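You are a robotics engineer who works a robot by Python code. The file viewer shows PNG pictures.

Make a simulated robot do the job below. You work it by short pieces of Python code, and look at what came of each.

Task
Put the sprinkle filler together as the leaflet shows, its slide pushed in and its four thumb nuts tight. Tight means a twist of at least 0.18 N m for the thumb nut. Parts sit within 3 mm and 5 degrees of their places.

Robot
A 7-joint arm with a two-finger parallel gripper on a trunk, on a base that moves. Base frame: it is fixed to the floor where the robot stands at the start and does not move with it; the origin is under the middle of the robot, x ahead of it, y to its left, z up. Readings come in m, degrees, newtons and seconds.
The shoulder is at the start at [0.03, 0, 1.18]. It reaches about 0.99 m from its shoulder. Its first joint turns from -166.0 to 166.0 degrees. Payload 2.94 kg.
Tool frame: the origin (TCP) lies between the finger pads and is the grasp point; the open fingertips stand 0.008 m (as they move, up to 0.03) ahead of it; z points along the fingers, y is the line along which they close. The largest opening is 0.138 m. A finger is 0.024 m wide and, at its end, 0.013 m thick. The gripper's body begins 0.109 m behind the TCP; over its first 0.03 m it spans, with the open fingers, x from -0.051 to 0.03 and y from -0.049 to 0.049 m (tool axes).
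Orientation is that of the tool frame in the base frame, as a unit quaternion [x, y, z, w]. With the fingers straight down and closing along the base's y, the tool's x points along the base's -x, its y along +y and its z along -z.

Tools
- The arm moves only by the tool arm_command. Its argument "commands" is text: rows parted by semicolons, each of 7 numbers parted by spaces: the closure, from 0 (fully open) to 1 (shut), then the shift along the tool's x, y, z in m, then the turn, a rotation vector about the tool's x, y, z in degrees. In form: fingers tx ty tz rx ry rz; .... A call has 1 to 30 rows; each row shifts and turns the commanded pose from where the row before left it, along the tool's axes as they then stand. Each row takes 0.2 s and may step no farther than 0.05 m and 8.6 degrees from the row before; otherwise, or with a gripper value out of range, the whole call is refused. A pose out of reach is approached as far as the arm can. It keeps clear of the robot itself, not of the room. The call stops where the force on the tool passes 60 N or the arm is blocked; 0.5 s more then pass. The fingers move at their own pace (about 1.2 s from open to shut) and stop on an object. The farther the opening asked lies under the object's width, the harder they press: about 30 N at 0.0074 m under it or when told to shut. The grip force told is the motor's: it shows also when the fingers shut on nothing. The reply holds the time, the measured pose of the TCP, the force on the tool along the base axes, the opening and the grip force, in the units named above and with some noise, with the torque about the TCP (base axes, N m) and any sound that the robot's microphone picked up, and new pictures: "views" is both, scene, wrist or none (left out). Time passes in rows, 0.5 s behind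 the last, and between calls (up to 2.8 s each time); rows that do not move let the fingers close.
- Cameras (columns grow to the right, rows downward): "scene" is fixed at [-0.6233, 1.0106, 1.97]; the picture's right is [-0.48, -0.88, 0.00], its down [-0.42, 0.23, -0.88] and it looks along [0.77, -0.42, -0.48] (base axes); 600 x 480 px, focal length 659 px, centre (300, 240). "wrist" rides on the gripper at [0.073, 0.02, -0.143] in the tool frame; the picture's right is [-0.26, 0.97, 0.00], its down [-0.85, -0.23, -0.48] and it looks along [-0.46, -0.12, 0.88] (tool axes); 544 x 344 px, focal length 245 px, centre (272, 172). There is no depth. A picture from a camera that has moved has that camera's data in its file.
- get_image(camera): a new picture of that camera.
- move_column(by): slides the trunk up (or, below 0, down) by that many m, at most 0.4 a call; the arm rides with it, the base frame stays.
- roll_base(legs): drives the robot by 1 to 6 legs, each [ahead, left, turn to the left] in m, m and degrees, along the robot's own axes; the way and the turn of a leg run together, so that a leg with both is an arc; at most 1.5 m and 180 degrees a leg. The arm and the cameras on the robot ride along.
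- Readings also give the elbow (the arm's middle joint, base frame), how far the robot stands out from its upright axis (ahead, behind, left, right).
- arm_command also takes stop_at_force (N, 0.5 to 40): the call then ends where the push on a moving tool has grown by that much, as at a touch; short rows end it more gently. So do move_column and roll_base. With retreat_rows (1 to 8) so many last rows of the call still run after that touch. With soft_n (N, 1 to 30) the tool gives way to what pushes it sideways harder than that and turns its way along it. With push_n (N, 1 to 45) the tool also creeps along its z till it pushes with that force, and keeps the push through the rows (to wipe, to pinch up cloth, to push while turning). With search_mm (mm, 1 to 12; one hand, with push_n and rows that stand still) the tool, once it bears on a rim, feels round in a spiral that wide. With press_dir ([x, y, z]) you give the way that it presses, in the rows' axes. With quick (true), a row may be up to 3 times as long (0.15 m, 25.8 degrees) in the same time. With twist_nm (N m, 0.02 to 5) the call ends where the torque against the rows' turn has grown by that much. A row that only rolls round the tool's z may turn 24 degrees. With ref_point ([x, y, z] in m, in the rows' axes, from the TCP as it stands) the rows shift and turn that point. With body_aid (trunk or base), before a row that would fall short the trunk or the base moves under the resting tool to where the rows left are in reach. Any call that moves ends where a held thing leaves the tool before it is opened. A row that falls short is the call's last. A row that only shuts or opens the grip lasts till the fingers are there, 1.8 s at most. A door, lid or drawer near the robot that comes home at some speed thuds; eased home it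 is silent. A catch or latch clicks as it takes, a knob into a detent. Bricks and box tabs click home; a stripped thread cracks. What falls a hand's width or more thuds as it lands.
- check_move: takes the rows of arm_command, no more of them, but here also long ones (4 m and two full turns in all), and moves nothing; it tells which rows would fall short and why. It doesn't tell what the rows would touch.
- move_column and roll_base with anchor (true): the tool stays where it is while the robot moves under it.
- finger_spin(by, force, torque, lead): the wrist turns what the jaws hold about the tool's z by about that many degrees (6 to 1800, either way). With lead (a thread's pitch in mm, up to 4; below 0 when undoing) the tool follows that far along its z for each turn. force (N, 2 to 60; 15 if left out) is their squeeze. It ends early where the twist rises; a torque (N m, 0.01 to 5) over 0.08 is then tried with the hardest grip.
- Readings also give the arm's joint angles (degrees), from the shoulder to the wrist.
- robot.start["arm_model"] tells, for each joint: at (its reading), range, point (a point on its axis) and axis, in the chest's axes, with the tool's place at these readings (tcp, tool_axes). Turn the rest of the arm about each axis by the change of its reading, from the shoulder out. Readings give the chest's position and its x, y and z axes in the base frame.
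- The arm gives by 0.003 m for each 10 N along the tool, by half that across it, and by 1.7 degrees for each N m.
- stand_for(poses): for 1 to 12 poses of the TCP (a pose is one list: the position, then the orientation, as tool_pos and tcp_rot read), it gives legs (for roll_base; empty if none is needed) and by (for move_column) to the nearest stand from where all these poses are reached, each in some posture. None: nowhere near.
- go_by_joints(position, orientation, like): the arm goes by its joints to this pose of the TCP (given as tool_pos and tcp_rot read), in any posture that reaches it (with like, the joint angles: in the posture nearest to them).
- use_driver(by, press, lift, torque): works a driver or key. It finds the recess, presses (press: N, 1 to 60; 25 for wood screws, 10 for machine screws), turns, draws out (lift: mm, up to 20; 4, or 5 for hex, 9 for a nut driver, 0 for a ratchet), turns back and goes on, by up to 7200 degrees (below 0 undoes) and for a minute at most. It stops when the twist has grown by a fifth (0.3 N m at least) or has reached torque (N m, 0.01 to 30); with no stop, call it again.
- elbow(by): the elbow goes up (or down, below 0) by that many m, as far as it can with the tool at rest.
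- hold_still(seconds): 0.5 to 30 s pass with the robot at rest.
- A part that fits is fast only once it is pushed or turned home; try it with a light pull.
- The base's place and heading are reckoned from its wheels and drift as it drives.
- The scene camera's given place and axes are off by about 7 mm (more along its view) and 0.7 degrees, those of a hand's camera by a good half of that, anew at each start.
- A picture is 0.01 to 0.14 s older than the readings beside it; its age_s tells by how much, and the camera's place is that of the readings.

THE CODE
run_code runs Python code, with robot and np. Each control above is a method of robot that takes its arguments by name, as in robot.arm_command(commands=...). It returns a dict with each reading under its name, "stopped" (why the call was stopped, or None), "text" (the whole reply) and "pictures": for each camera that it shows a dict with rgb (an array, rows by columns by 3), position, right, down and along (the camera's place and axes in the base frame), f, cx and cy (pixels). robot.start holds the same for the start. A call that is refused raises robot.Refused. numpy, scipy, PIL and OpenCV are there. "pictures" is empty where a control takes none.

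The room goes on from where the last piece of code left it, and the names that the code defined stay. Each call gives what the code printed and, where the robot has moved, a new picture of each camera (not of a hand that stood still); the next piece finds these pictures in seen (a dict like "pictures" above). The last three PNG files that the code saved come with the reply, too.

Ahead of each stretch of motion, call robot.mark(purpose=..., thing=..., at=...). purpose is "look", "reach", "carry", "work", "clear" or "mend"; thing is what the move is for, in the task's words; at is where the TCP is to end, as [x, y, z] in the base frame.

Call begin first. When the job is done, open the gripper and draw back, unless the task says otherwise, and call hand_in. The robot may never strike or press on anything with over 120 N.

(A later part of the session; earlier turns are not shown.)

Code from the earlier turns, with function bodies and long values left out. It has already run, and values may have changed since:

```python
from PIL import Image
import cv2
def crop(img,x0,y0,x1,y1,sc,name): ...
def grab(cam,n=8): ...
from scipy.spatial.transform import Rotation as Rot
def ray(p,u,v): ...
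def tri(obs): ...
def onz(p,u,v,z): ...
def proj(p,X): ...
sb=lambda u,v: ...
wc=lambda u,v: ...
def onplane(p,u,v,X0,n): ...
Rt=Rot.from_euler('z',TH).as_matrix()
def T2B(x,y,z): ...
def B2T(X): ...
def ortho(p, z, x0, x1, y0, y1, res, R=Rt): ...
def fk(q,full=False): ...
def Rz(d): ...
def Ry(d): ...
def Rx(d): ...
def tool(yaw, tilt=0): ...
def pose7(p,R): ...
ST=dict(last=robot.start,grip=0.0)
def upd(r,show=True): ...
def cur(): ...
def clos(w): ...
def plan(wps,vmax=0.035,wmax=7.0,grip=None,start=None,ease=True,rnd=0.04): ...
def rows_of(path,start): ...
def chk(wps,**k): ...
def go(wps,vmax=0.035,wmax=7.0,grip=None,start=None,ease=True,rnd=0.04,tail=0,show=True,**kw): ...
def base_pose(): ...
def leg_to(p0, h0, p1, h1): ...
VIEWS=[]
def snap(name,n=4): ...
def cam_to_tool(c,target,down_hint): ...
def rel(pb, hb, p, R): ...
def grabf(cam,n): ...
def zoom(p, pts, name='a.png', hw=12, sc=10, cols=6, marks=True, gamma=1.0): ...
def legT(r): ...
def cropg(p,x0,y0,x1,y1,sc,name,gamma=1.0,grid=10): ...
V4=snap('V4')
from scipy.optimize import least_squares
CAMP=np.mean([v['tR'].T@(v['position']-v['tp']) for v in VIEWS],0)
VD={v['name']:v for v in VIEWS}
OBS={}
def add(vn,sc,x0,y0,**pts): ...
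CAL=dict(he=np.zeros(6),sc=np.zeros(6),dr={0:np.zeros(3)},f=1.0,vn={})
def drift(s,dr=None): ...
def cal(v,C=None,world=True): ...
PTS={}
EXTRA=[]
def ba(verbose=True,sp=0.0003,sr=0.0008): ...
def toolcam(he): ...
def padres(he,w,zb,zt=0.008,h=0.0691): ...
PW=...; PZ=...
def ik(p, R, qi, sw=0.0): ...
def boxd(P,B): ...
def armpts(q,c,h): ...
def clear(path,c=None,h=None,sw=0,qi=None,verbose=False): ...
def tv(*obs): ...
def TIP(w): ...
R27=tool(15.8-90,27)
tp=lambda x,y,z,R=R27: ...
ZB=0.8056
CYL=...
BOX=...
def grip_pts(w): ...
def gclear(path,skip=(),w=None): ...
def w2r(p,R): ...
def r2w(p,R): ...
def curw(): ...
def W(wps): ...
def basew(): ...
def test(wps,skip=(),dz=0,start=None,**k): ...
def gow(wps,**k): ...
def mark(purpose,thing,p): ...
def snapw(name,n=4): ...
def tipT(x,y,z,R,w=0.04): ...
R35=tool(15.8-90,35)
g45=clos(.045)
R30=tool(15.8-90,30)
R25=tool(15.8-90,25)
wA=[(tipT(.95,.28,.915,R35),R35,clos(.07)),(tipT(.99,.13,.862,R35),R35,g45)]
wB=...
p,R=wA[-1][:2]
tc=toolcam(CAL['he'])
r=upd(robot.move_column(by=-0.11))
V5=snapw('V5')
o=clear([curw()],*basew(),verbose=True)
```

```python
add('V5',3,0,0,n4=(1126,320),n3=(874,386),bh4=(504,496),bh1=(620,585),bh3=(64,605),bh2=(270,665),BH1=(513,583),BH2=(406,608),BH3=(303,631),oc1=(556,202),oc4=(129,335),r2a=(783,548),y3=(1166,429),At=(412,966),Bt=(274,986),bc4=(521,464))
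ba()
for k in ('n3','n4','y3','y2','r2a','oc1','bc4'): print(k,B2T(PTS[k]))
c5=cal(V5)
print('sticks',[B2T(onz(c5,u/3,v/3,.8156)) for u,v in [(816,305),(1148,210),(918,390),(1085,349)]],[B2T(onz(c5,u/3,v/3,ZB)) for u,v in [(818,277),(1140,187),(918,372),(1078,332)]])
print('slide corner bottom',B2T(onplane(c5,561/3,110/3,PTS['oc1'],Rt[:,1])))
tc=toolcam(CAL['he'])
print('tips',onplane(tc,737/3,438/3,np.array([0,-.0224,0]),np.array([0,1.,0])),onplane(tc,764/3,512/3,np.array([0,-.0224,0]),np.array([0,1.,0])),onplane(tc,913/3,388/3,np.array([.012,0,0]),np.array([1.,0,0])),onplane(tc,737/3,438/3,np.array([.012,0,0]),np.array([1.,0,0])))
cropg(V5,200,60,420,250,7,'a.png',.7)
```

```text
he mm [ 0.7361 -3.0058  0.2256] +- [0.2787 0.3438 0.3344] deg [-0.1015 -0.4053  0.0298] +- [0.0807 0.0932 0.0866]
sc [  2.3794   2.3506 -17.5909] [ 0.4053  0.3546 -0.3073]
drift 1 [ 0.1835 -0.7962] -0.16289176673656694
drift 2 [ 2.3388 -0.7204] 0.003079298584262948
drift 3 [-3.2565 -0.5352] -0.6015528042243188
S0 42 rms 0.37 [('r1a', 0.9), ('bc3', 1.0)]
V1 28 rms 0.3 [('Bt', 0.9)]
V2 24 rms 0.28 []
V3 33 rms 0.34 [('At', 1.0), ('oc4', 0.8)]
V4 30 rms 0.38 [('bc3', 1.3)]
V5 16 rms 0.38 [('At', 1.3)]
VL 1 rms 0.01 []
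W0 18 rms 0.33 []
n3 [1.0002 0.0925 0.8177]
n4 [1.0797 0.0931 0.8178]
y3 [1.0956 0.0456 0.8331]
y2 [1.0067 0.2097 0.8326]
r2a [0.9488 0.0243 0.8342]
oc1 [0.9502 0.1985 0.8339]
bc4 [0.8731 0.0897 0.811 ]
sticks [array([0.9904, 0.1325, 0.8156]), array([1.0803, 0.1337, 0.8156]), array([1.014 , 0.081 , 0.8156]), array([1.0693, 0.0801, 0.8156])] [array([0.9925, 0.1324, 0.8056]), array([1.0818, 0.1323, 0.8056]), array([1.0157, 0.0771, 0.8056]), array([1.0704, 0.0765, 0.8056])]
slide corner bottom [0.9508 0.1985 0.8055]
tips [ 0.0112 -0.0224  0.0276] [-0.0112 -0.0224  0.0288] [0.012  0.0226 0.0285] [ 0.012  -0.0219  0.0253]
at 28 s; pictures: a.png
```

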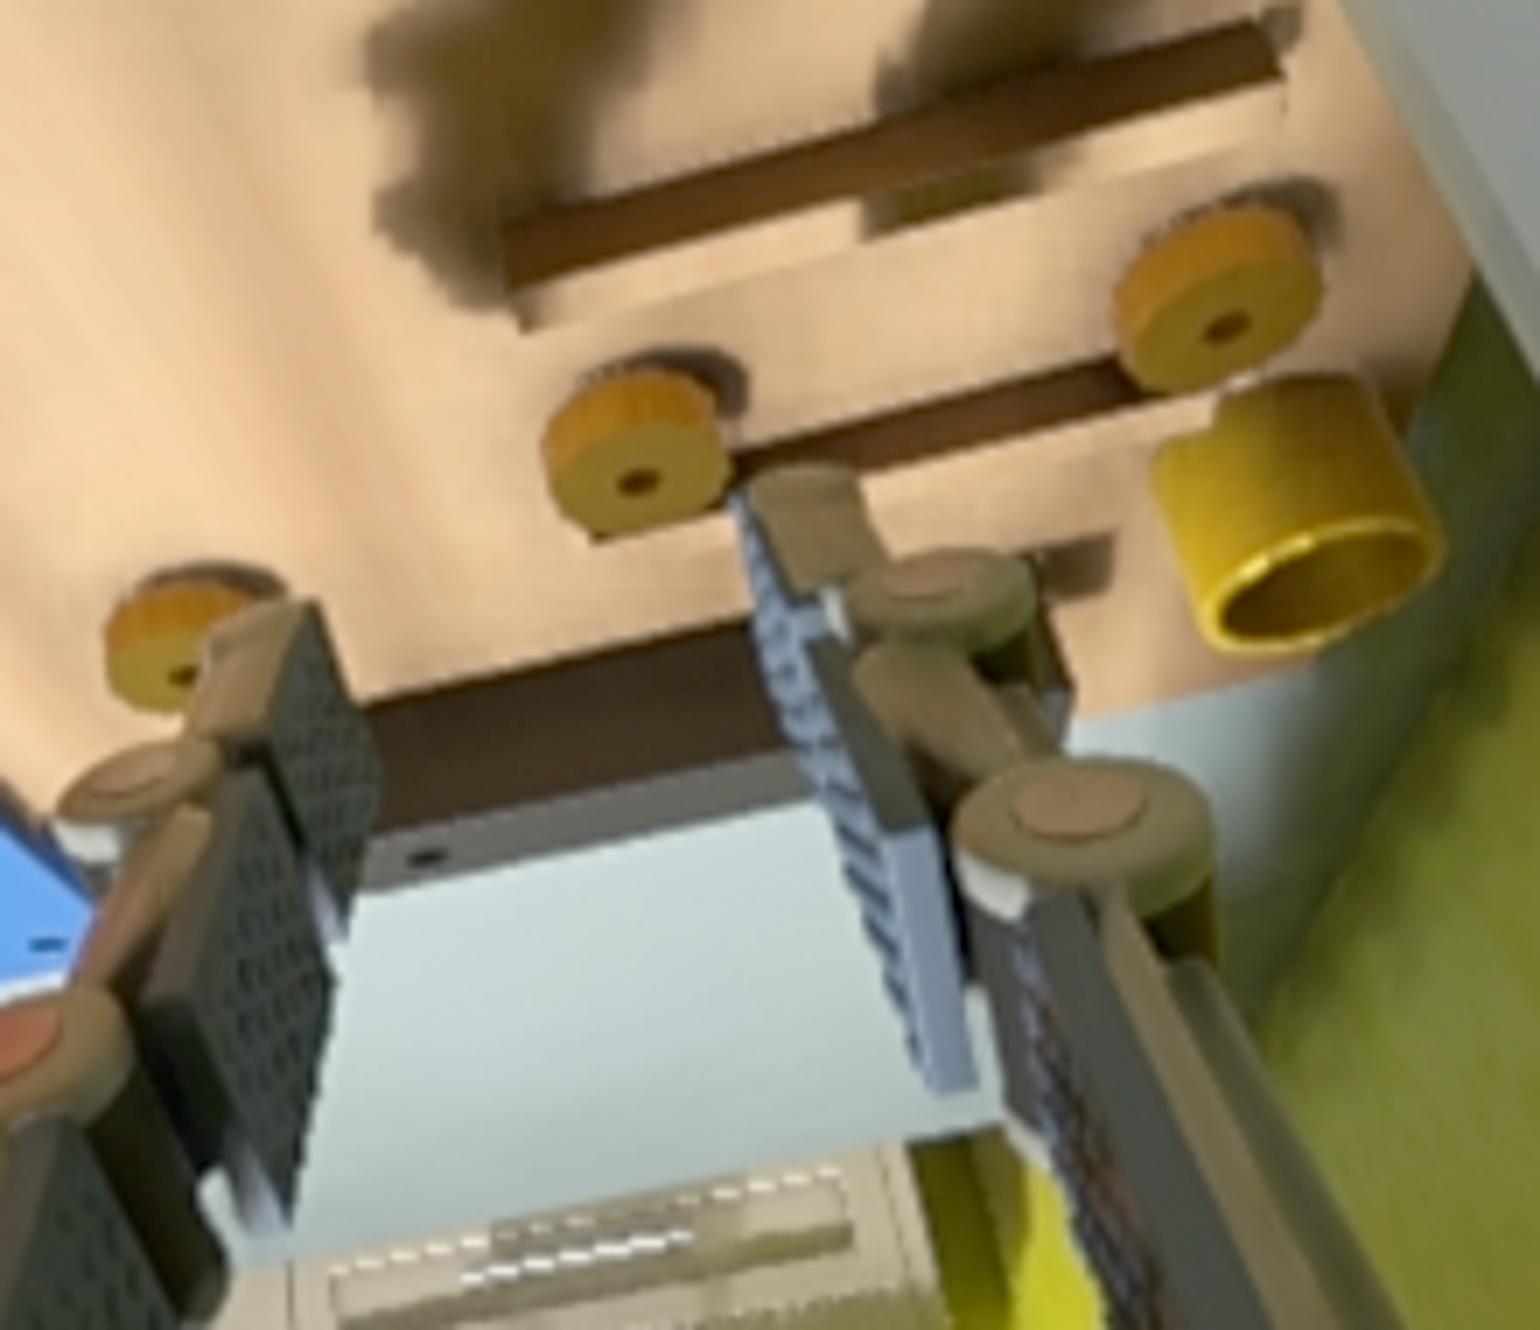

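```python
def edge_pts(v,P,T,s=2.0,minc=6.0,chan=None):
    # P: Nx3 points, T: tangents; returns found image points, normals, strengths
    uv=proj(v,P);t=proj(v,P+T*1e-4)-uv;t/=np.linalg.norm(t,axis=1)[:,None];n=np.c_[t[:,1],-t[:,0]]
    ds=np.arange(-s-.5,s+.51,.125);img=v['rgb'].astype(np.float32)
    prof=0
    for a in (-.7,0,.7):
        Q=uv[:,None,:]+ds[None,:,None]*n[:,None,:]+a*t[:,None,:]-.5
        prof=prof+cv2.remap(img,Q[...,0].astype(np.float32),Q[...,1].astype(np.float32),cv2.INTER_CUBIC)/3
    g=prof[:,8:]-prof[:,:-8];dd=ds[4:-4]
    g=np.linalg.norm(g,axis=2) if chan is None else g@np.array(chan,float)
    k=np.argmax(g*np.exp(-(dd/(2.5*s))**2),1);ok=(k>0)&(k<len(dd)-1)&(g[np.arange(len(k)),k]>minc)&(uv[:,0]>2)&(uv[:,0]<2*v['cx']-2)&(uv[:,1]>2)&(uv[:,1]<2*v['cy']-2)
    off=np.zeros(len(k))
    for i in np.where(ok)[0]:
        m=(np.abs(dd-dd[k[i]])<=.76);w=np.maximum(g[i,m]-.6*g[i,k[i]],0);off[i]=(w*dd[m]).sum()/w.sum()
    return uv+off[:,None]*n,n,ok
def circ(c,r,a0=0,a1=360,n=48,R=None):
    a=np.radians(np.linspace(a0,a1,n,endpoint=(a1-a0)<359));P=r*np.c_[np.cos(a),np.sin(a),0*a];T=np.c_[-np.sin(a),np.cos(a),0*a]
    if R is not None: P=P@R.T;T=T@R.T
    return np.asarray(c)+P,T
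def seg(a,b,n=20,m=.08):
    a=np.asarray(a,float);b=np.asarray(b,float);t=np.linspace(m,1-m,n)[:,None];return a+(b-a)*t,np.tile((b-a)/np.linalg.norm(b-a),(n,1))
def facing(v,c): d=v['position']-np.asarray(c);return np.degrees(np.arctan2(d[1],d[0]))
def fit(views,model,x0,prior=None,ss=(3,2,1.5,1.2),minc=6.,fs=.35,quiet=False):
    x=np.array(x0,float);x00=x.copy()
    def M(x,v):
        L=model(x,v);return np.vstack([l[0] for l in L]),np.vstack([l[1] for l in L])
    for s in ss:
        E=[edge_pts(v,*M(x,v),s=s,minc=minc) for v in views]
        def res(x):
            o=[((proj(v,M(x,v)[0])-e[0])*e[1]).sum(1)[e[2]] for v,e in zip(views,E)]
            if prior is not None: o.append((x-x00)/np.array(prior)*.3)
            return np.concatenate(o)
        r=least_squares(res,x,loss='cauchy',f_scale=fs*s/1.2,x_scale=.001);x=r.x
    if not quiet: print('fit n=%d/%d med %.2f px'%(sum(e[2].sum() for e in E),sum(len(e[2]) for e in E),np.median(np.abs(r.fun))),end=' ')
    ST['fit']=(views,model,x,E);return x
def overlay(v,curves,name='a.png',box=None,sc=None,gamma=.8,pts=None,pad=12,save=True):
    uv=[proj(v,c[0] if isinstance(c,tuple) else c) for c in curves];A=np.vstack(uv);Hh,Ww=v['rgb'].shape[:2]
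    if box is None: box=(int(max(0,A[:,0].min()-pad)),int(max(0,A[:,1].min()-pad)),int(min(Ww,A[:,0].max()+pad)),int(min(Hh,A[:,1].max()+pad)))
    x0,y0,x1,y1=box
    if sc is None: sc=int(max(2,min(14,900/(x1-x0),700/(y1-y0))))
    im=np.array(Image.fromarray(v['rgb'][y0:y1,x0:x1]).resize(((x1-x0)*sc,(y1-y0)*sc),Image.BICUBIC));im=np.ascontiguousarray((255*(im/255.)**gamma).astype(np.uint8))
    for u in A: cv2.circle(im,tuple(np.round((u-[x0,y0])*sc-.5).astype(int).tolist()),1,(255,0,255),-1)
    if pts is not None:
        for u in pts: cv2.circle(im,tuple(np.round((u-[x0,y0])*sc-.5).astype(int).tolist()),1,(0,255,255),-1)
    if save: Image.fromarray(im).save(name)
    return im
def showfit(name='a.png',i=0,**k):
    views,model,x,E=ST['fit'];return overlay(views[i],model(x,views[i]),name,**k)
def side(ims,name):
    h=max(i.shape[0] for i in ims);Image.fromarray(np.hstack([np.pad(i,((0,h-i.shape[0]),(0,4),(0,0))) for i in ims])).save(name)
def nutmodel(x,v):
    f=facing(v,[x[0],x[1],0]);return [circ([x[0],x[1],ZB+x[3]],x[2]),circ([x[0],x[1],ZB],x[2],f-75,f+75,24),circ([x[0],x[1],ZB+x[3]],x[4],n=12)]
ims=[]
for k in ('n4','n3'):
    x=fit([c5],nutmodel,[*PTS[k][:2],.012,.011,.0028],ss=(2,1.5,1.2,1));print(k,B2T([x[0],x[1],0]),x[2:]);ims.append(showfit(save=False,pad=6))
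side(ims,'a.png')
q=lambda u,v,z:B2T(onz(c5,200+u/7,60+v/7,z))
print('R bottom',q(740,449,ZB),q(1112,358,ZB),'top',q(865,477,.8156),q(1148,401,.8156),q(595,543,.8156))
print('L bottom',q(503,227,ZB),q(1250,18,ZB),'top',q(507,293,.8156),q(1283,76,.8156),'far edge',q(865,241,.8156))
```

```text
fit n=69/84 med 0.12 px n4 [1.0804 0.0913 0.    ] [0.0123 0.0112 0.003 ]
fit n=65/84 med 0.14 px n3 [1.0004 0.0913 0.    ] [0.0125 0.0118 0.0029]
R bottom [1.0154 0.077  0.8056] [1.07   0.0759 0.8056] top [1.0316 0.0765 0.8156] [1.0719 0.0776 0.8156] [0.9915 0.0771 0.8156]
L bottom [0.9918 0.1326 0.8056] [1.0807 0.1324 0.8056] top [0.9907 0.1321 0.8156] [1.0809 0.1326 0.8156] far edge [1.0335 0.1245 0.8156]
at 28 s; pictures: a.png
```

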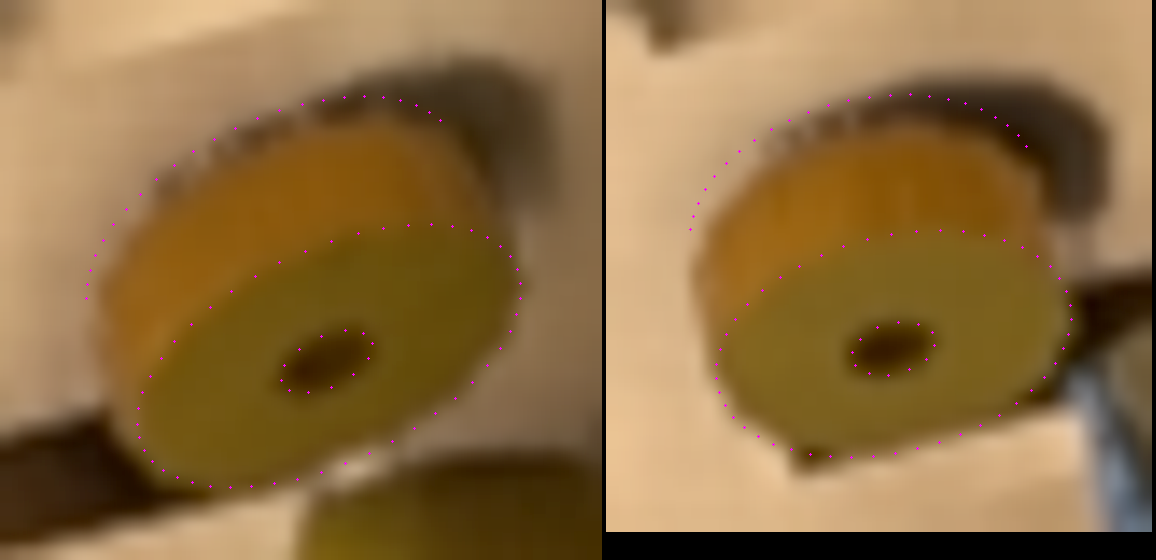

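```python
def TIP(w):
    L=.0823;a=w/2+.012-.025;return 0.0295-(L-np.sqrt(L*L-a*a))*(.0215/.022)
def err(p,R):
    a,A=curw();print('   err T mm',B2T(a-p)*1e3,'deg',Rot.from_matrix(A@R.T).as_rotvec(degrees=True))
err(*wA[-1][:2])
BOX['sR']=(.991,1.081,.069,.077,.8156);BOX['sL']=(.991,1.081,.1245,.1325,.8156);CYL['n4']=(1.080,.093,.012,.818);CYL['n3']=(1.0,.0925,.012,.818);CYL['y3']=(1.0956,.0456,.017,.833);CYL['y2']=(1.0067,.2097,.017,.833);CYL['t1']=(1.080,.2005,.0245,.899)
g38=clos(.038)
wB=[(tipT(1.008,.10,.85,R30),R30,g38),(tipT(1.08,.091,.838,R27),R27,g38),(tipT(1.08,.0905,.822,R27),R27,g38)]
o=test(wB,vmax=.02,rnd=.015)
gow(wB,vmax=.02,rnd=.015);err(*wB[-1][:2])
V6=snapw('V6');c6=cal(V6);overlay(c6,[circ(PTS['n4'],.012)],'a.png',box=(180,60,400,260),sc=6)
```

```text
err T mm [-1.8376 -0.2799 -0.0303] deg [-0.0452  0.2943 -0.0423]
9 rows; min shelf 0.021 wall 0.015  ikerr 0.0000  q4min 70 q6 16..33
near: [((0.0082, 8), 'n4'), ((0.0109, 8), 'board'), ((0.0121, 8), 'sR'), ((0.0173, 8), 'y3'), ((0.021, 8), 'wall'), ((0.0212, 4), 'n3'), ((0.0213, 8), 'sL')]
t 30.2 pos [1.0157 0.3971 0.8499] T [1.0854 0.1055 0.8499] F [-0.2, 0.4, 0.0] M [0.0, -0.04, -0.05] open 0.038 gf 0.0 | stopped: None
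    joint angles: [-15.2, 54.4, 15.9, 70.2, -39.3, 36.3, 49.1] | elbow: [0.7488, 0.7278, 1.253] | joints allow a turn about the tool's z of: [180.0, -230.0] | robot x, y, heading: [0.5727, 1.022, -74.7]
   err T mm [ 2.2106 -0.8442  1.875 ] deg [ 0.003  -0.1733 -0.054 ]
at 30 s; pictures: scene, wrist, a.png
```

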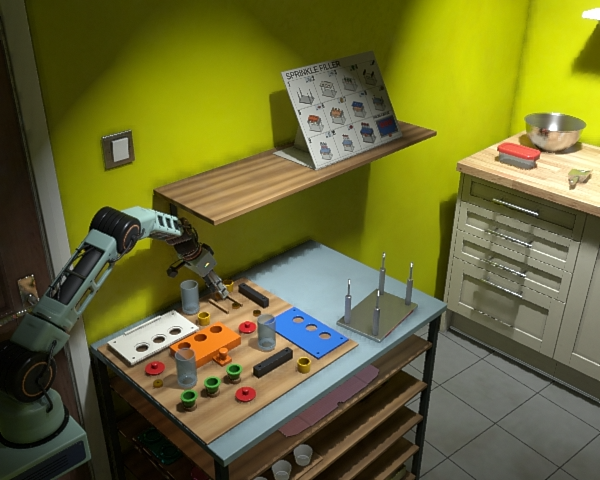

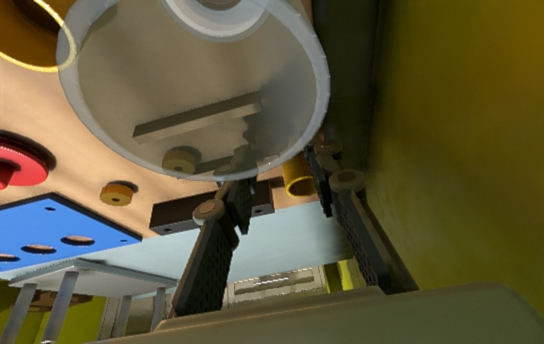

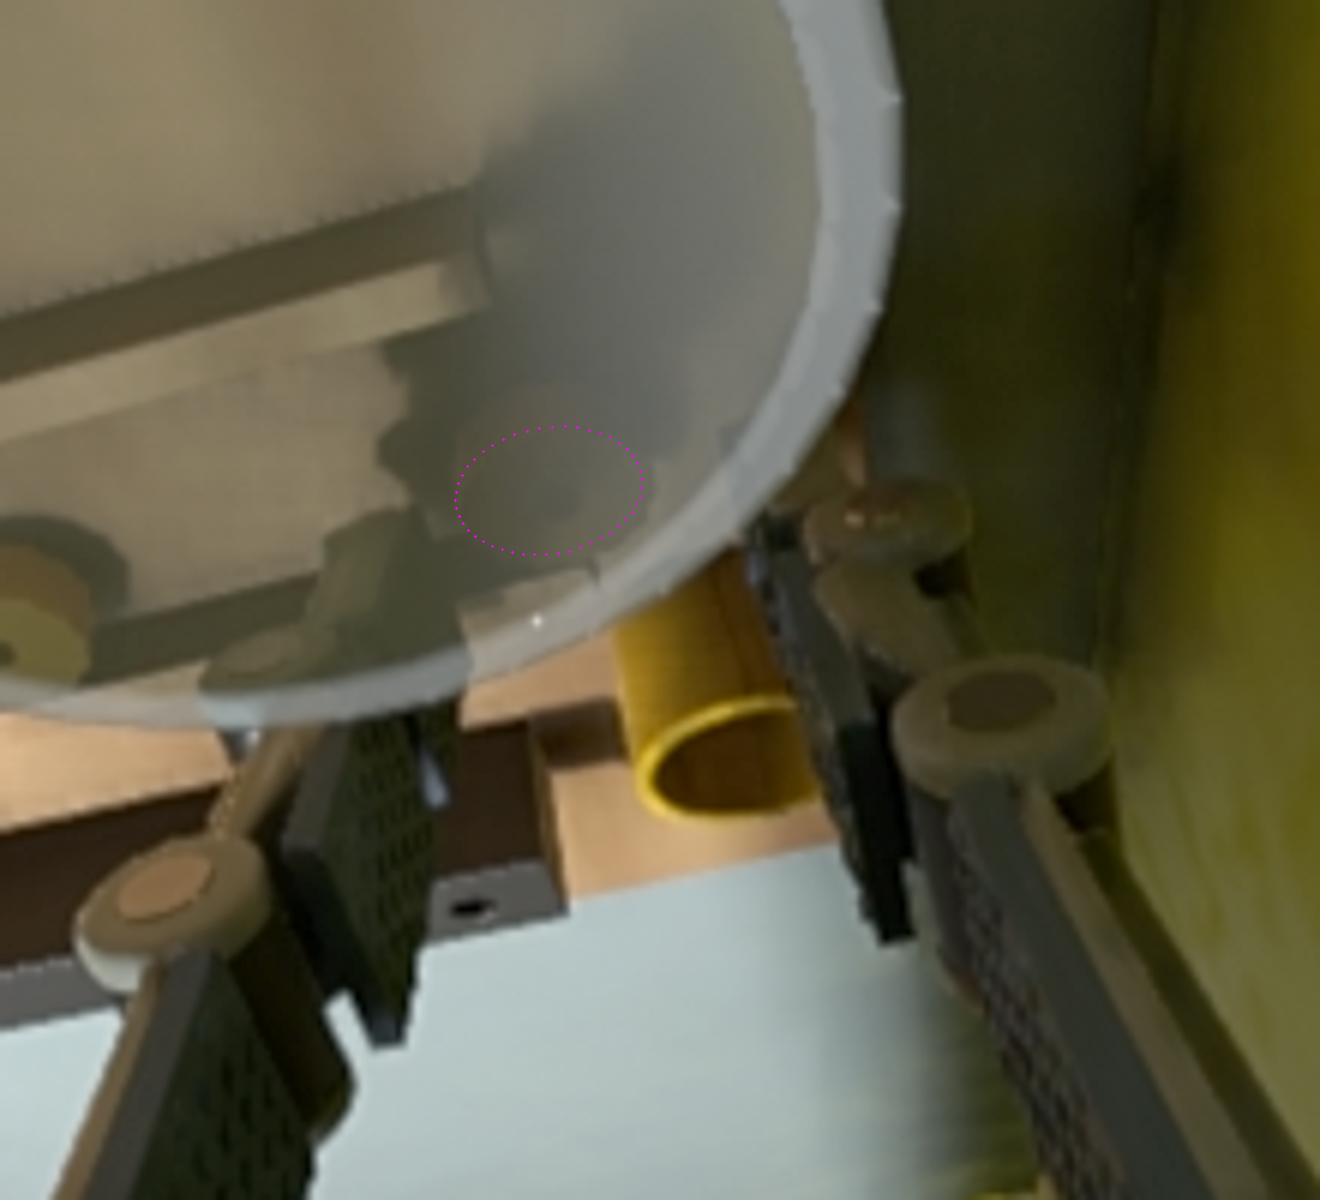

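```python
pg=tipT(1.0803,.0905,.8128,R27)
gow([(pg,R27,g38)],vmax=.006,ease=False,tail=1,stop_at_force=5);err(pg,R27)
def grip(w,n=1,**k):
    g=clos(w) if w is not None else 1.0
    r=upd(robot.arm_command(commands=';'.join(['%.4f 0 0 0 0 0 0'%g]*n),**k));ST['grip']=g;return r
if not ST['last']['stopped']:
    grip(.018);err(pg,R27)
V7=snapw('V7');cropg(V7,180,60,400,260,6,'a.png',.5)
```

```text
t 31.4 pos [1.0142 0.3973 0.843 ] T [1.0841 0.1061 0.843 ] F [0.2, 0.5, 2.7] M [-0.05, 0.05, 0.01] open 0.0375 gf 0.1 | stopped: stopped in row 3: the force on the tool changed by as much as was asked; the commanded pose now lies on the row's line, as far along as the tool got
    joint angles: [-15.6, 54.7, 15.1, 70.8, -39.8, 35.0, 49.8] | elbow: [0.7542, 0.7299, 1.2515] | joints allow a turn about the tool's z of: [180.0, -230.0] | robot x, y, heading: [0.5727, 1.022, -74.7] | stopped in row 3: the force on the tool changed by as much as was asked; the commanded pose now lies on the row's line, as far along as the tool got
   err T mm [ 0.5281 -0.2288  4.175 ] deg [-0.4867 -0.2194  0.0191]
at 31 s; pictures: scene, wrist, a.png
```

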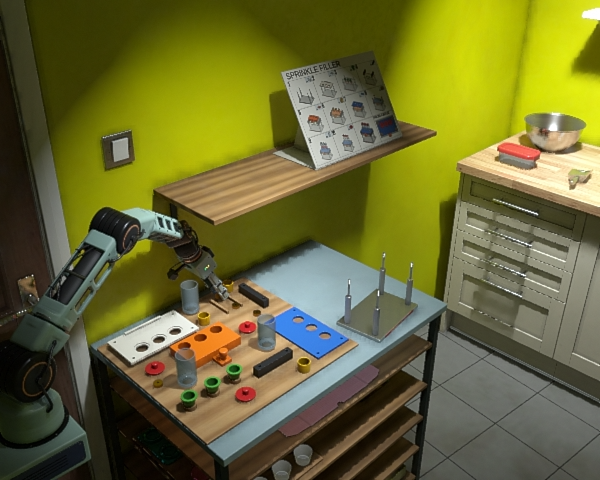

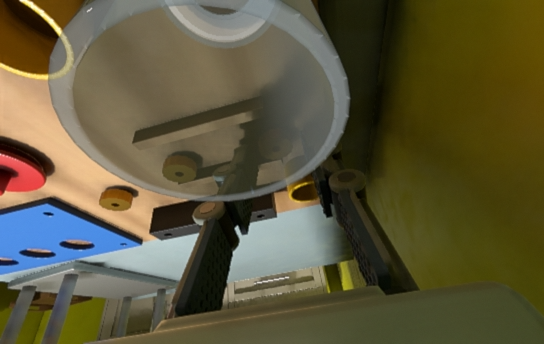

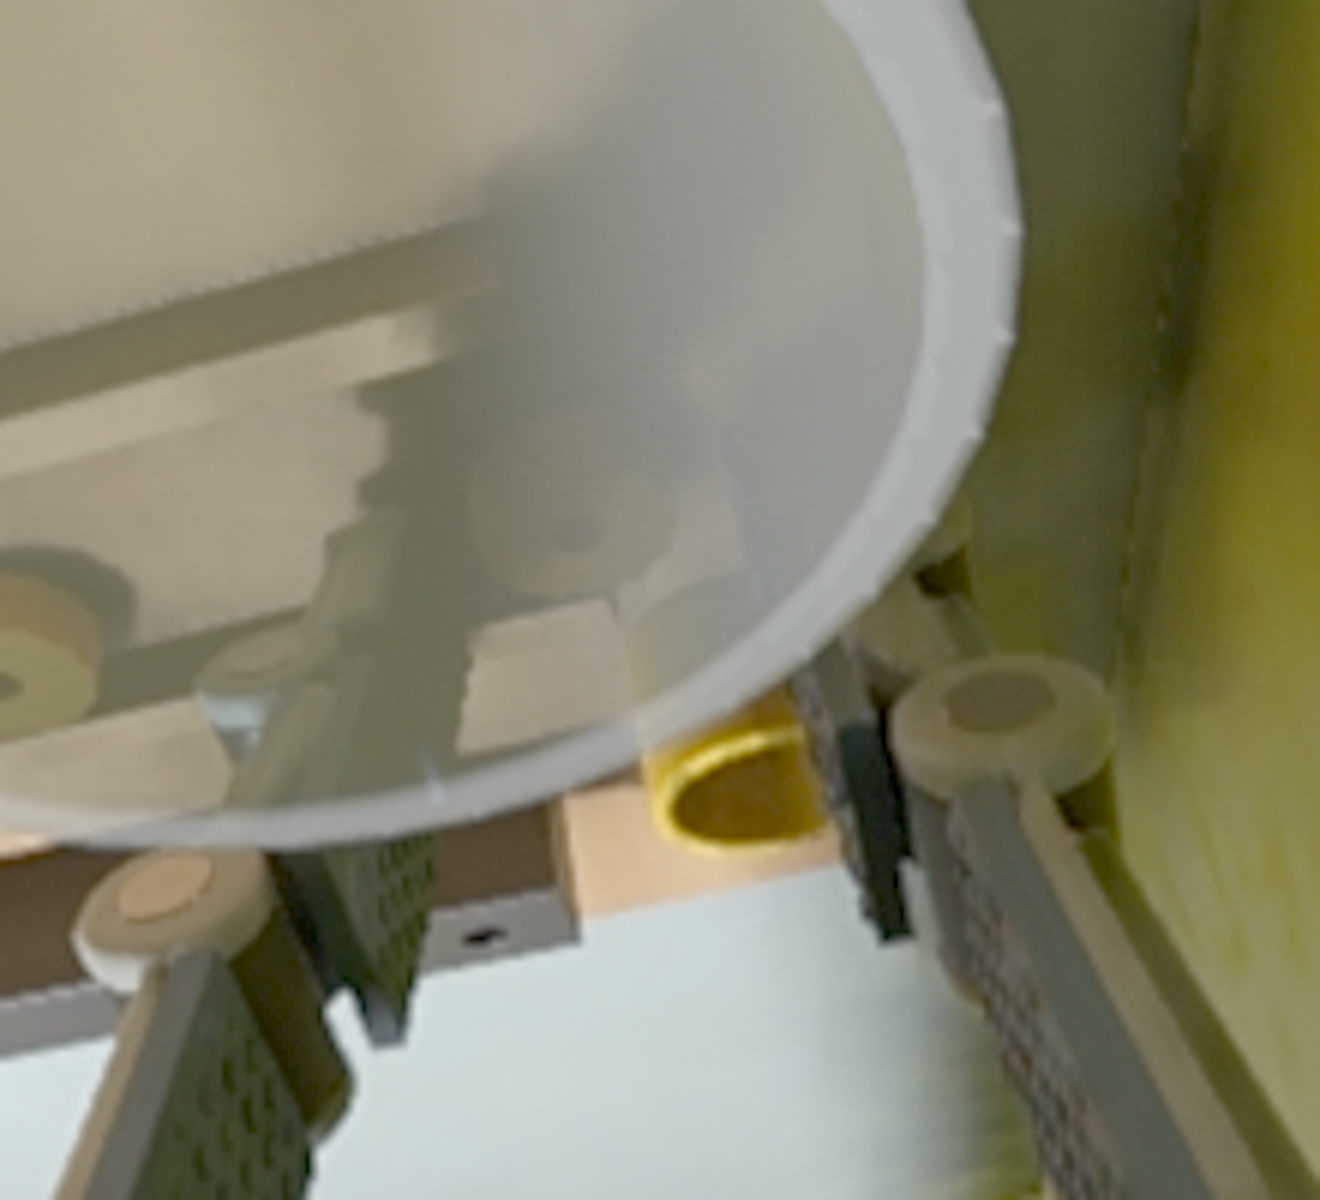

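```python
def P_(v,k): return tuple(proj(cal(v),PTS[k]))
for v,nm in ((V6,'a.png'),(V7,'b.png')):
    zoom(v,[(k,*P_(v,k)) for k in ('n2','n3','n4','r2a','r2b','y3','bh4','bh1','BH1','BH2','bc4','bc2')],nm,gamma=.6)
print(robot.hold_still.__doc__)
p,R=curw();t=TIP(.0375)
for nm,x in dict(near=.012,far=-.012).items(): print(nm,B2T(p+R@[x,-.019,t]),B2T(p+R@[x,-.032,t]))
```

```text
None
near [1.0619 0.1006 0.8114] [1.0489 0.1006 0.8114]
far [1.0619 0.0793 0.8225] [1.0489 0.0793 0.8225]
at 31 s; pictures: a.png, b.png
```

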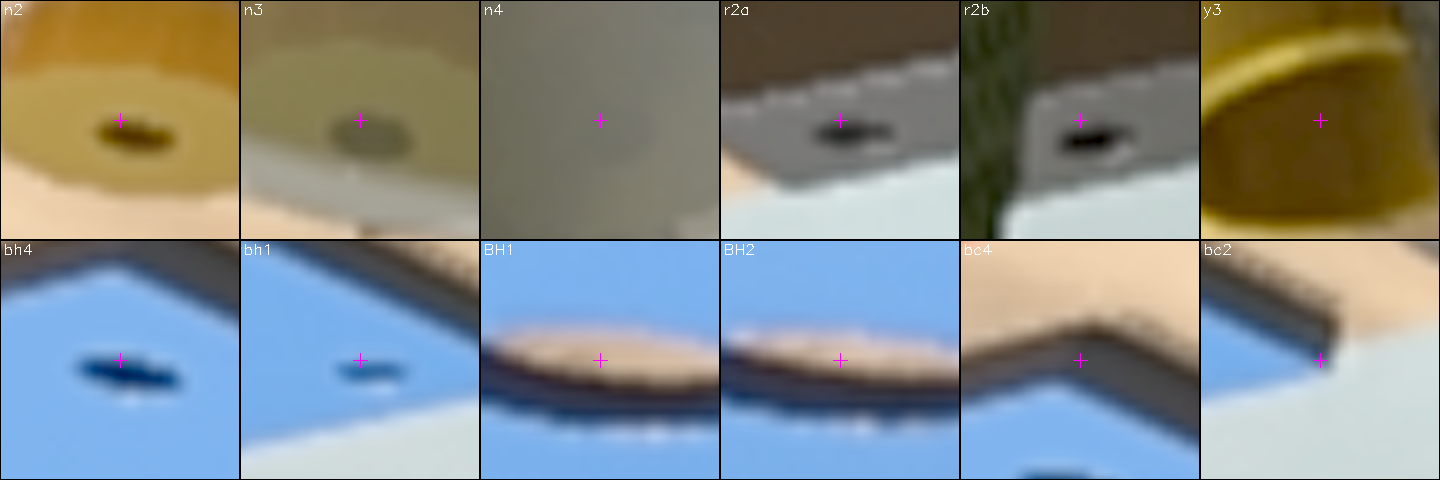

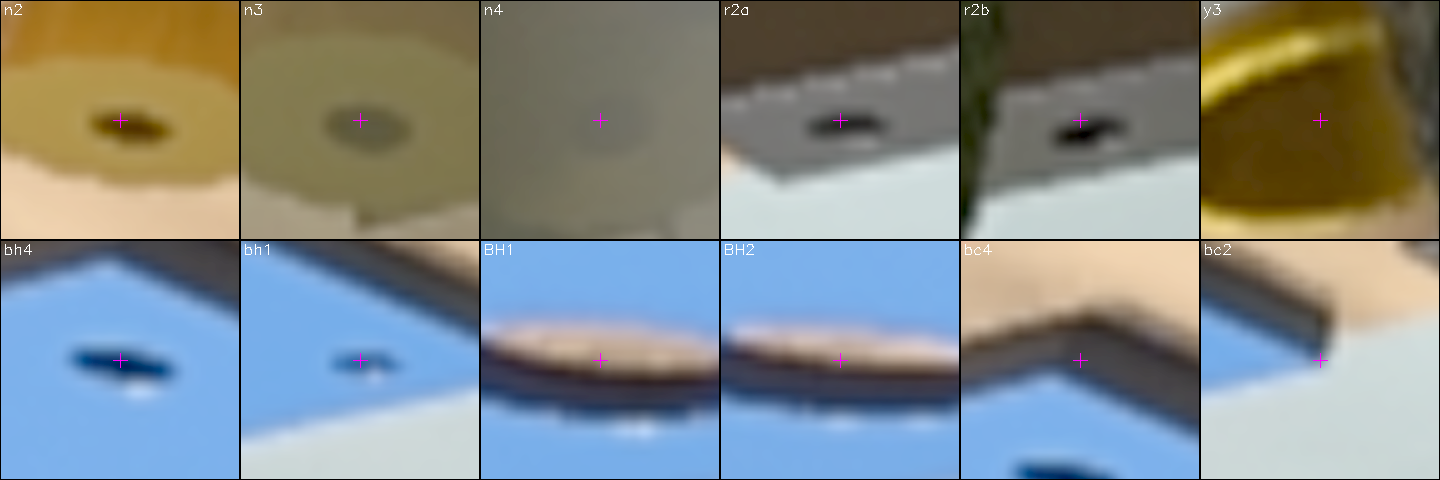

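```python
def addz(v,**d):
    for k,(du,dv) in d.items():
        u,w=P_(v,k);OBS[(v['name'],k)]=(u+du/10,w+dv/10,0.3)
addz(V6,n2=(14,16),n3=(10,17),r2a=(13,12),r2b=(15,17),bh4=(10,14),bh1=(12,12),bc4=(-24,22))
addz(V7,n2=(11,7),n3=(7,8),r2a=(7,6),r2b=(9,9),bh4=(2,5),bh1=(6,4),bc4=(-25,10),n4=(6,6))
for k in ('BH1','BH2','BH3','At','Bt'): OBS.pop(('V5',k),None)
OBS.pop(('V3','At'));OBS.pop(('V4','bc3'))
ba(sp=.0006,sr=.001)
for k in ('n3','n4','r2a','bh4','oc1'): print(k,B2T(PTS[k]))
print({k:np.round(v[:3]*1e3,1) for k,v in CAL['vn'].items()})
cropg(V7,110,90,290,240,8,'a.png',.5);cropg(V6,110,85,290,235,8,'b.png',.5)
```

```text
he mm [ 0.758  -3.517   0.3244] +- [0.2845 0.3624 0.3275] deg [-0.0902 -0.2404  0.0469] +- [0.0875 0.101  0.0868]
sc [  0.9364   1.1865 -16.7606] [ 0.3909  0.2692 -0.209 ]
drift 1 [ 0.7532 -0.3302] -0.126037662978468
drift 2 [2.5354 0.3291] -0.0047726044434273284
drift 3 [-3.7685  1.709 ] -0.6207546483735531
S0 42 rms 0.38 [('r1a', 0.9), ('bc3', 1.0)]
V1 28 rms 0.28 [('Bt', 0.8)]
V2 24 rms 0.25 []
V3 32 rms 0.29 [('bc4', 0.8)]
V4 29 rms 0.31 [('bc4', 1.0)]
V5 11 rms 0.36 [('bc4', 1.0)]
V6 7 rms 0.21 []
V7 8 rms 0.11 []
VL 1 rms 0.05 []
W0 18 rms 0.31 []
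n3 [1.0008 0.0942 0.8182]
n4 [1.0802 0.095  0.8183]
r2a [0.9496 0.0258 0.8345]
bh4 [0.8594 0.0793 0.8137]
oc1 [0.9506 0.2007 0.8346]
{'V1': array([0.2, 0.1, 0.5]), 'V2': array([-0.2, -0.1, -0.3]), 'V3': array([0. , 0. , 0.9]), 'V4': array([ 0.8, -1.2,  0.8]), 'V5': array([-0.2,  0.6, -0.6]), 'V6': array([-0.3,  0.2, -0.7]), 'V7': array([-0.,  0.,  0.]), 'VL': array([-0. , -0.1, -0. ]), 'W0': array([-0. , -0. , -0.2])}
at 31 s; pictures: a.png, b.png
```

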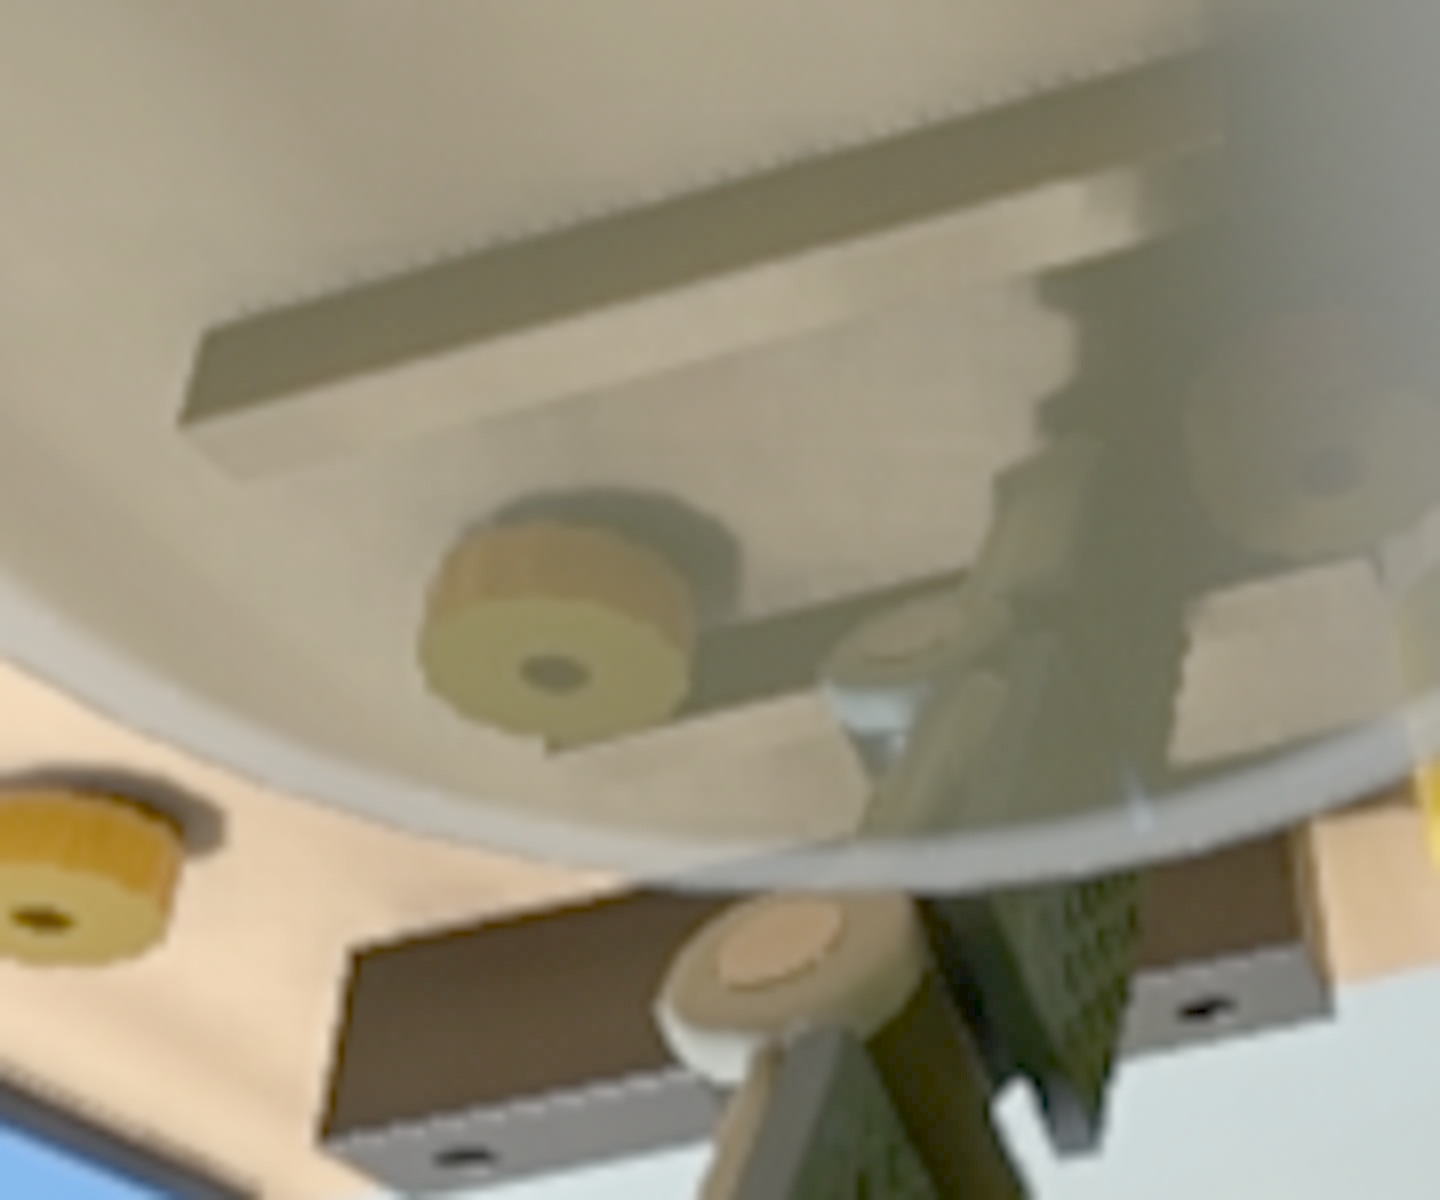

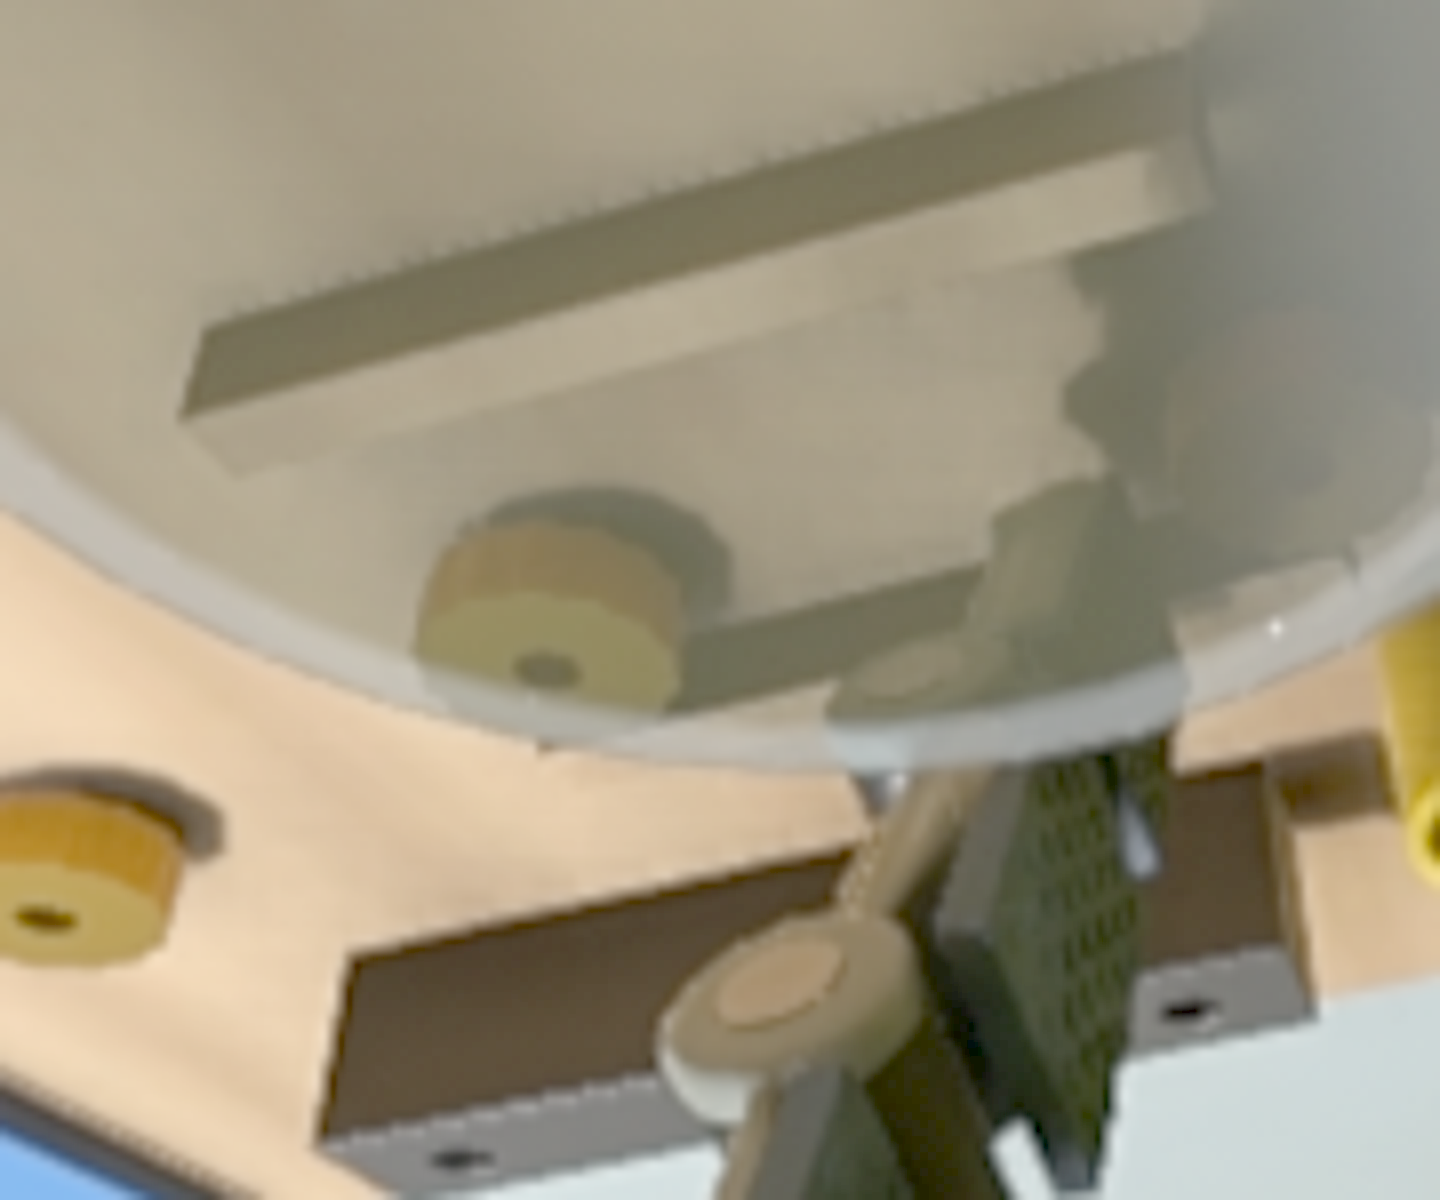

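```python
print('sL near bottom',*tv(('V5',7,200,60,503,227),('V6',8,110,85,204,330),('V7',8,110,90,204,331)))
print('sL near top',*tv(('V5',7,200,60,507,293),('V6',8,110,85,178,420),('V7',8,110,90,176,428)))
print('sR near top',*tv(('V5',7,200,60,592,545),('V6',8,110,85,538,755),('V7',8,110,90,545,758)))
print('sL far bottom',*tv(('V5',7,200,60,1250,18),('V6',8,110,85,1185,50),('V7',8,110,90,1215,48)))
c7=cal(V7)
X=onz(c7,110+314/8,90+1146/8,PTS['r2a'][2]);print('rail top corner',B2T(X),'bottom',B2T(onplane(c7,110+350/8,90+950/8,X,Rt[:,1])))
p,R=curw();print(B2T(p),B2T(c7['position']-R@toolcam(CAL['he'])['position']))
tc=toolcam(CAL['he']);print('finger outer corner',onplane(tc,110+990/8,85+520/8,np.array([.012,0,0]),np.array([1.,0,0])),'inner',onplane(tc,110+1115/8,85+475/8,np.array([.012,0,0]),np.array([1.,0,0])))
x=fit([c7],lambda x,v:[circ([x[0],x[1],x[2]],.024)],[*T2B(1.08,.202,.899)],ss=(12,8,5,3,2));print('t1',B2T(x))
```

```text
sL near bottom [0.9924 0.1367 0.8078] [0.0002, 0.0001, 0.0002]
sL near top [0.9912 0.1358 0.8174] [0.0001, 0.0001, 0.0001]
sR near top [0.9917 0.0808 0.8178] [0.0002, 0.0, 0.0002]
sL far bottom [1.0814 0.1345 0.8054] [0.0004, 0.0003, 0.0003]
rail top corner [0.9369 0.0377 0.8345] bottom [0.9374 0.0377 0.8081]
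[1.0809 0.1057 0.843 ] [1.0811 0.1047 0.8432]
finger outer corner [ 0.012  -0.0308  0.0233] inner [ 0.012  -0.0191  0.0266]
fit n=33/48 med 0.60 px t1 [1.0811 0.2025 0.9023]
at 31 s; pictures: none, as the robot has not moved
```

```python
ZB=0.8078
upd(robot.hold_still(seconds=0.5));err(pg,R27)
```

```text
t 31.9 pos [1.0142 0.3973 0.843 ] T [1.0841 0.1061 0.843 ] F [0.0, -0.3, 2.0] M [-0.06, 0.06, -0.01] open 0.0375 gf 0.1 | stopped: None
    mean force: [0.46, 0.15, 2.5] | joint angles: [-15.6, 54.7, 15.1, 70.8, -39.8, 35.0, 49.8] | elbow: [0.7542, 0.7299, 1.2515] | robot x, y, heading: [0.5727, 1.022, -74.7]
   err T mm [0.6475 1.9748 4.175 ] deg [-0.4867 -0.2194 -0.0001]
at 32 s; pictures: scene, wrist
```

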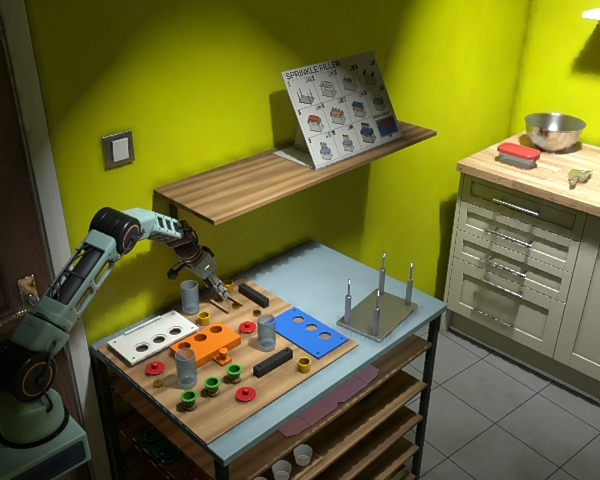

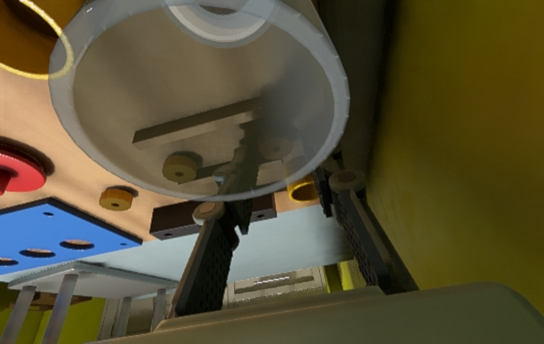

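```python
add('V5',7,200,60,sLb=(503,227),sLt=(507,293),sRt=(592,545));add('V6',8,110,85,sLb=(204,330),sLt=(178,420),sRt=(538,755));add('V7',8,110,90,sLb=(204,331),sLt=(176,428),sRt=(545,758))
def padfree(C,P):
    he=C['he'].copy();dz=he[2];he[2]=0.0003;return padres(he,PW,PZ)/0.6
EXTRA[:]=[padfree]
ba(sp=.0004,sr=.001)
for k in ('n3','n4','r2a','bh4','oc1','sLb','sLt','sRt'): print(k,B2T(PTS[k]))
print({k:np.round(v[:3]*1e3,1) for k,v in CAL['vn'].items()})
for v in VIEWS: print(v['name'],v['tR'].T@(v['position']-v['tp'])-CAMP)
```

```text
he mm [ 0.5479 -3.6615 -5.741 ] +- [0.2723 0.3082 1.4133] deg [-0.005  -0.2099 -0.0106] +- [0.0781 0.0847 0.0787]
sc [  1.9371  -0.5888 -10.9723] [ 0.3421  0.2351 -0.2311]
drift 1 [0.6809 0.2426] -0.09856432135661947
drift 2 [2.0629 0.5868] -0.023392846405434268
drift 3 [-4.2014 -0.2448] -0.6154651723838545
S0 42 rms 0.38 [('r1a', 1.0), ('bc3', 1.0)]
V1 28 rms 0.29 [('Bt', 0.9)]
V2 24 rms 0.26 []
V3 32 rms 0.28 [('bc4', 0.8)]
V4 29 rms 0.32 [('bc4', 1.0)]
V5 14 rms 0.34 [('bc4', 1.0)]
V6 10 rms 0.18 []
V7 11 rms 0.14 []
VL 1 rms 0.06 []
W0 18 rms 0.32 []
n3 [0.9999 0.0951 0.8237]
n4 [1.0793 0.096  0.8237]
r2a [0.9489 0.0266 0.84  ]
bh4 [0.8586 0.08   0.8193]
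oc1 [0.9496 0.2014 0.8401]
sLb [0.9915 0.1376 0.8133]
sLt [0.9903 0.1367 0.8229]
sRt [0.9908 0.0817 0.8233]
{'V1': array([0.2, 0. , 0.2]), 'V2': array([-0.2, -0.1, -0.5]), 'V3': array([0. , 0. , 0.4]), 'V4': array([0.2, 0. , 0.4]), 'V5': array([-0. , -0.1, -0.1]), 'V6': array([-0.2,  0.1, -0.5]), 'V7': array([ 0. , -0.1,  0.1]), 'VL': array([0., 0., 0.]), 'W0': array([-0. ,  0. , -0.1])}
W0 [-0.0002 -0.0003  0.0005]
V1 [0.0011 0.0001 0.0005]
VL [-0.0007  0.0007 -0.0016]
V2 [ 0.0011 -0.0002 -0.0002]
V3 [-0.0004  0.      0.0002]
V4 [-0.0009 -0.0003  0.0006]
V5 [-0.002  -0.0001  0.0007]
V6 [-0.0003  0.0004 -0.0003]
V7 [-0.001   0.0001  0.0003]
at 32 s; pictures: none, as the robot has not moved
```

```python
EXTRA[:]=[padfree,lambda C,P:(C['he'][2]+.004)/.0006]
ba(sp=.0004,sr=.001,verbose=False);print(CAL['he'],CAL['dr'])
for k in ('n4','sLb','sRt','At'): print(k,B2T(PTS[k]))
a=robot.get_image(camera='wrist')['pictures']['wrist'];print(a['position'],V7['position'],a['along'],V7['along'],ST['last']['tcp_rot'])
p,R=curw();print('near corner',B2T(p+R@[.012,-.025,.0295]))
mark('carry','thumb nut (the far one)',tipT(.78,.235,.82,R27))
gow([(p+[0,0,.0012],R,clos(.018))],ease=False);grip(.018)
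V8=snapw('V8');cropg(V8,180,60,400,260,6,'a.png',.5)
```

```text
[ 0.0006 -0.0036 -0.0043 -0.0007 -0.0039  0.0002] {0: array([0., 0., 0.]), 1: array([ 0.0008,  0.0001, -0.0018]), 2: array([ 0.0023,  0.0005, -0.0003]), 3: array([-0.0039,  0.0002, -0.0108])}
n4 [1.0797 0.0957 0.8225]
sLb [0.9919 0.1372 0.812 ]
sRt [0.9912 0.0813 0.822 ]
At [ 0.7085 -0.0881  0.963 ]
[0.996  0.5271 0.9363] [0.9961 0.5271 0.9363] [ 0.1125 -0.8162 -0.5667] [ 0.1124 -0.8162 -0.5667] [0.582, 0.778, -0.142, 0.191]
near corner [1.0554 0.1013 0.8113]
t 32.8 pos [1.0143 0.3971 0.8432] T [1.0841 0.1059 0.8432] F [-0.1, -0.1, 0.3] M [0.0, -0.01, -0.01] open 0.0254 gf 21.8 | stopped: None
    joint angles: [-15.6, 54.7, 15.1, 70.8, -39.7, 35.1, 49.7] | elbow: [0.7545, 0.7308, 1.2526] | joints allow a turn about the tool's z of: [180.0, -230.0] | robot x, y, heading: [0.5727, 1.022, -74.7]
t 33.1 pos [1.0143 0.3971 0.8431] T [1.0841 0.1059 0.8431] F [0.6, -0.1, -0.3] M [-0.02, -0.01, -0.04] open 0.0254 gf 26.6 | stopped: None
    mean force: [0.06, 0.35, 0.11] | joint angles: [-15.6, 54.7, 15.1, 70.8, -39.7, 35.1, 49.7] | elbow: [0.7557, 0.7283, 1.2518] | joints allow a turn about the tool's z of: [180.0, -230.0] | robot x, y, heading: [0.5727, 1.022, -74.7]
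at 33 s; pictures: scene, wrist, a.png
```

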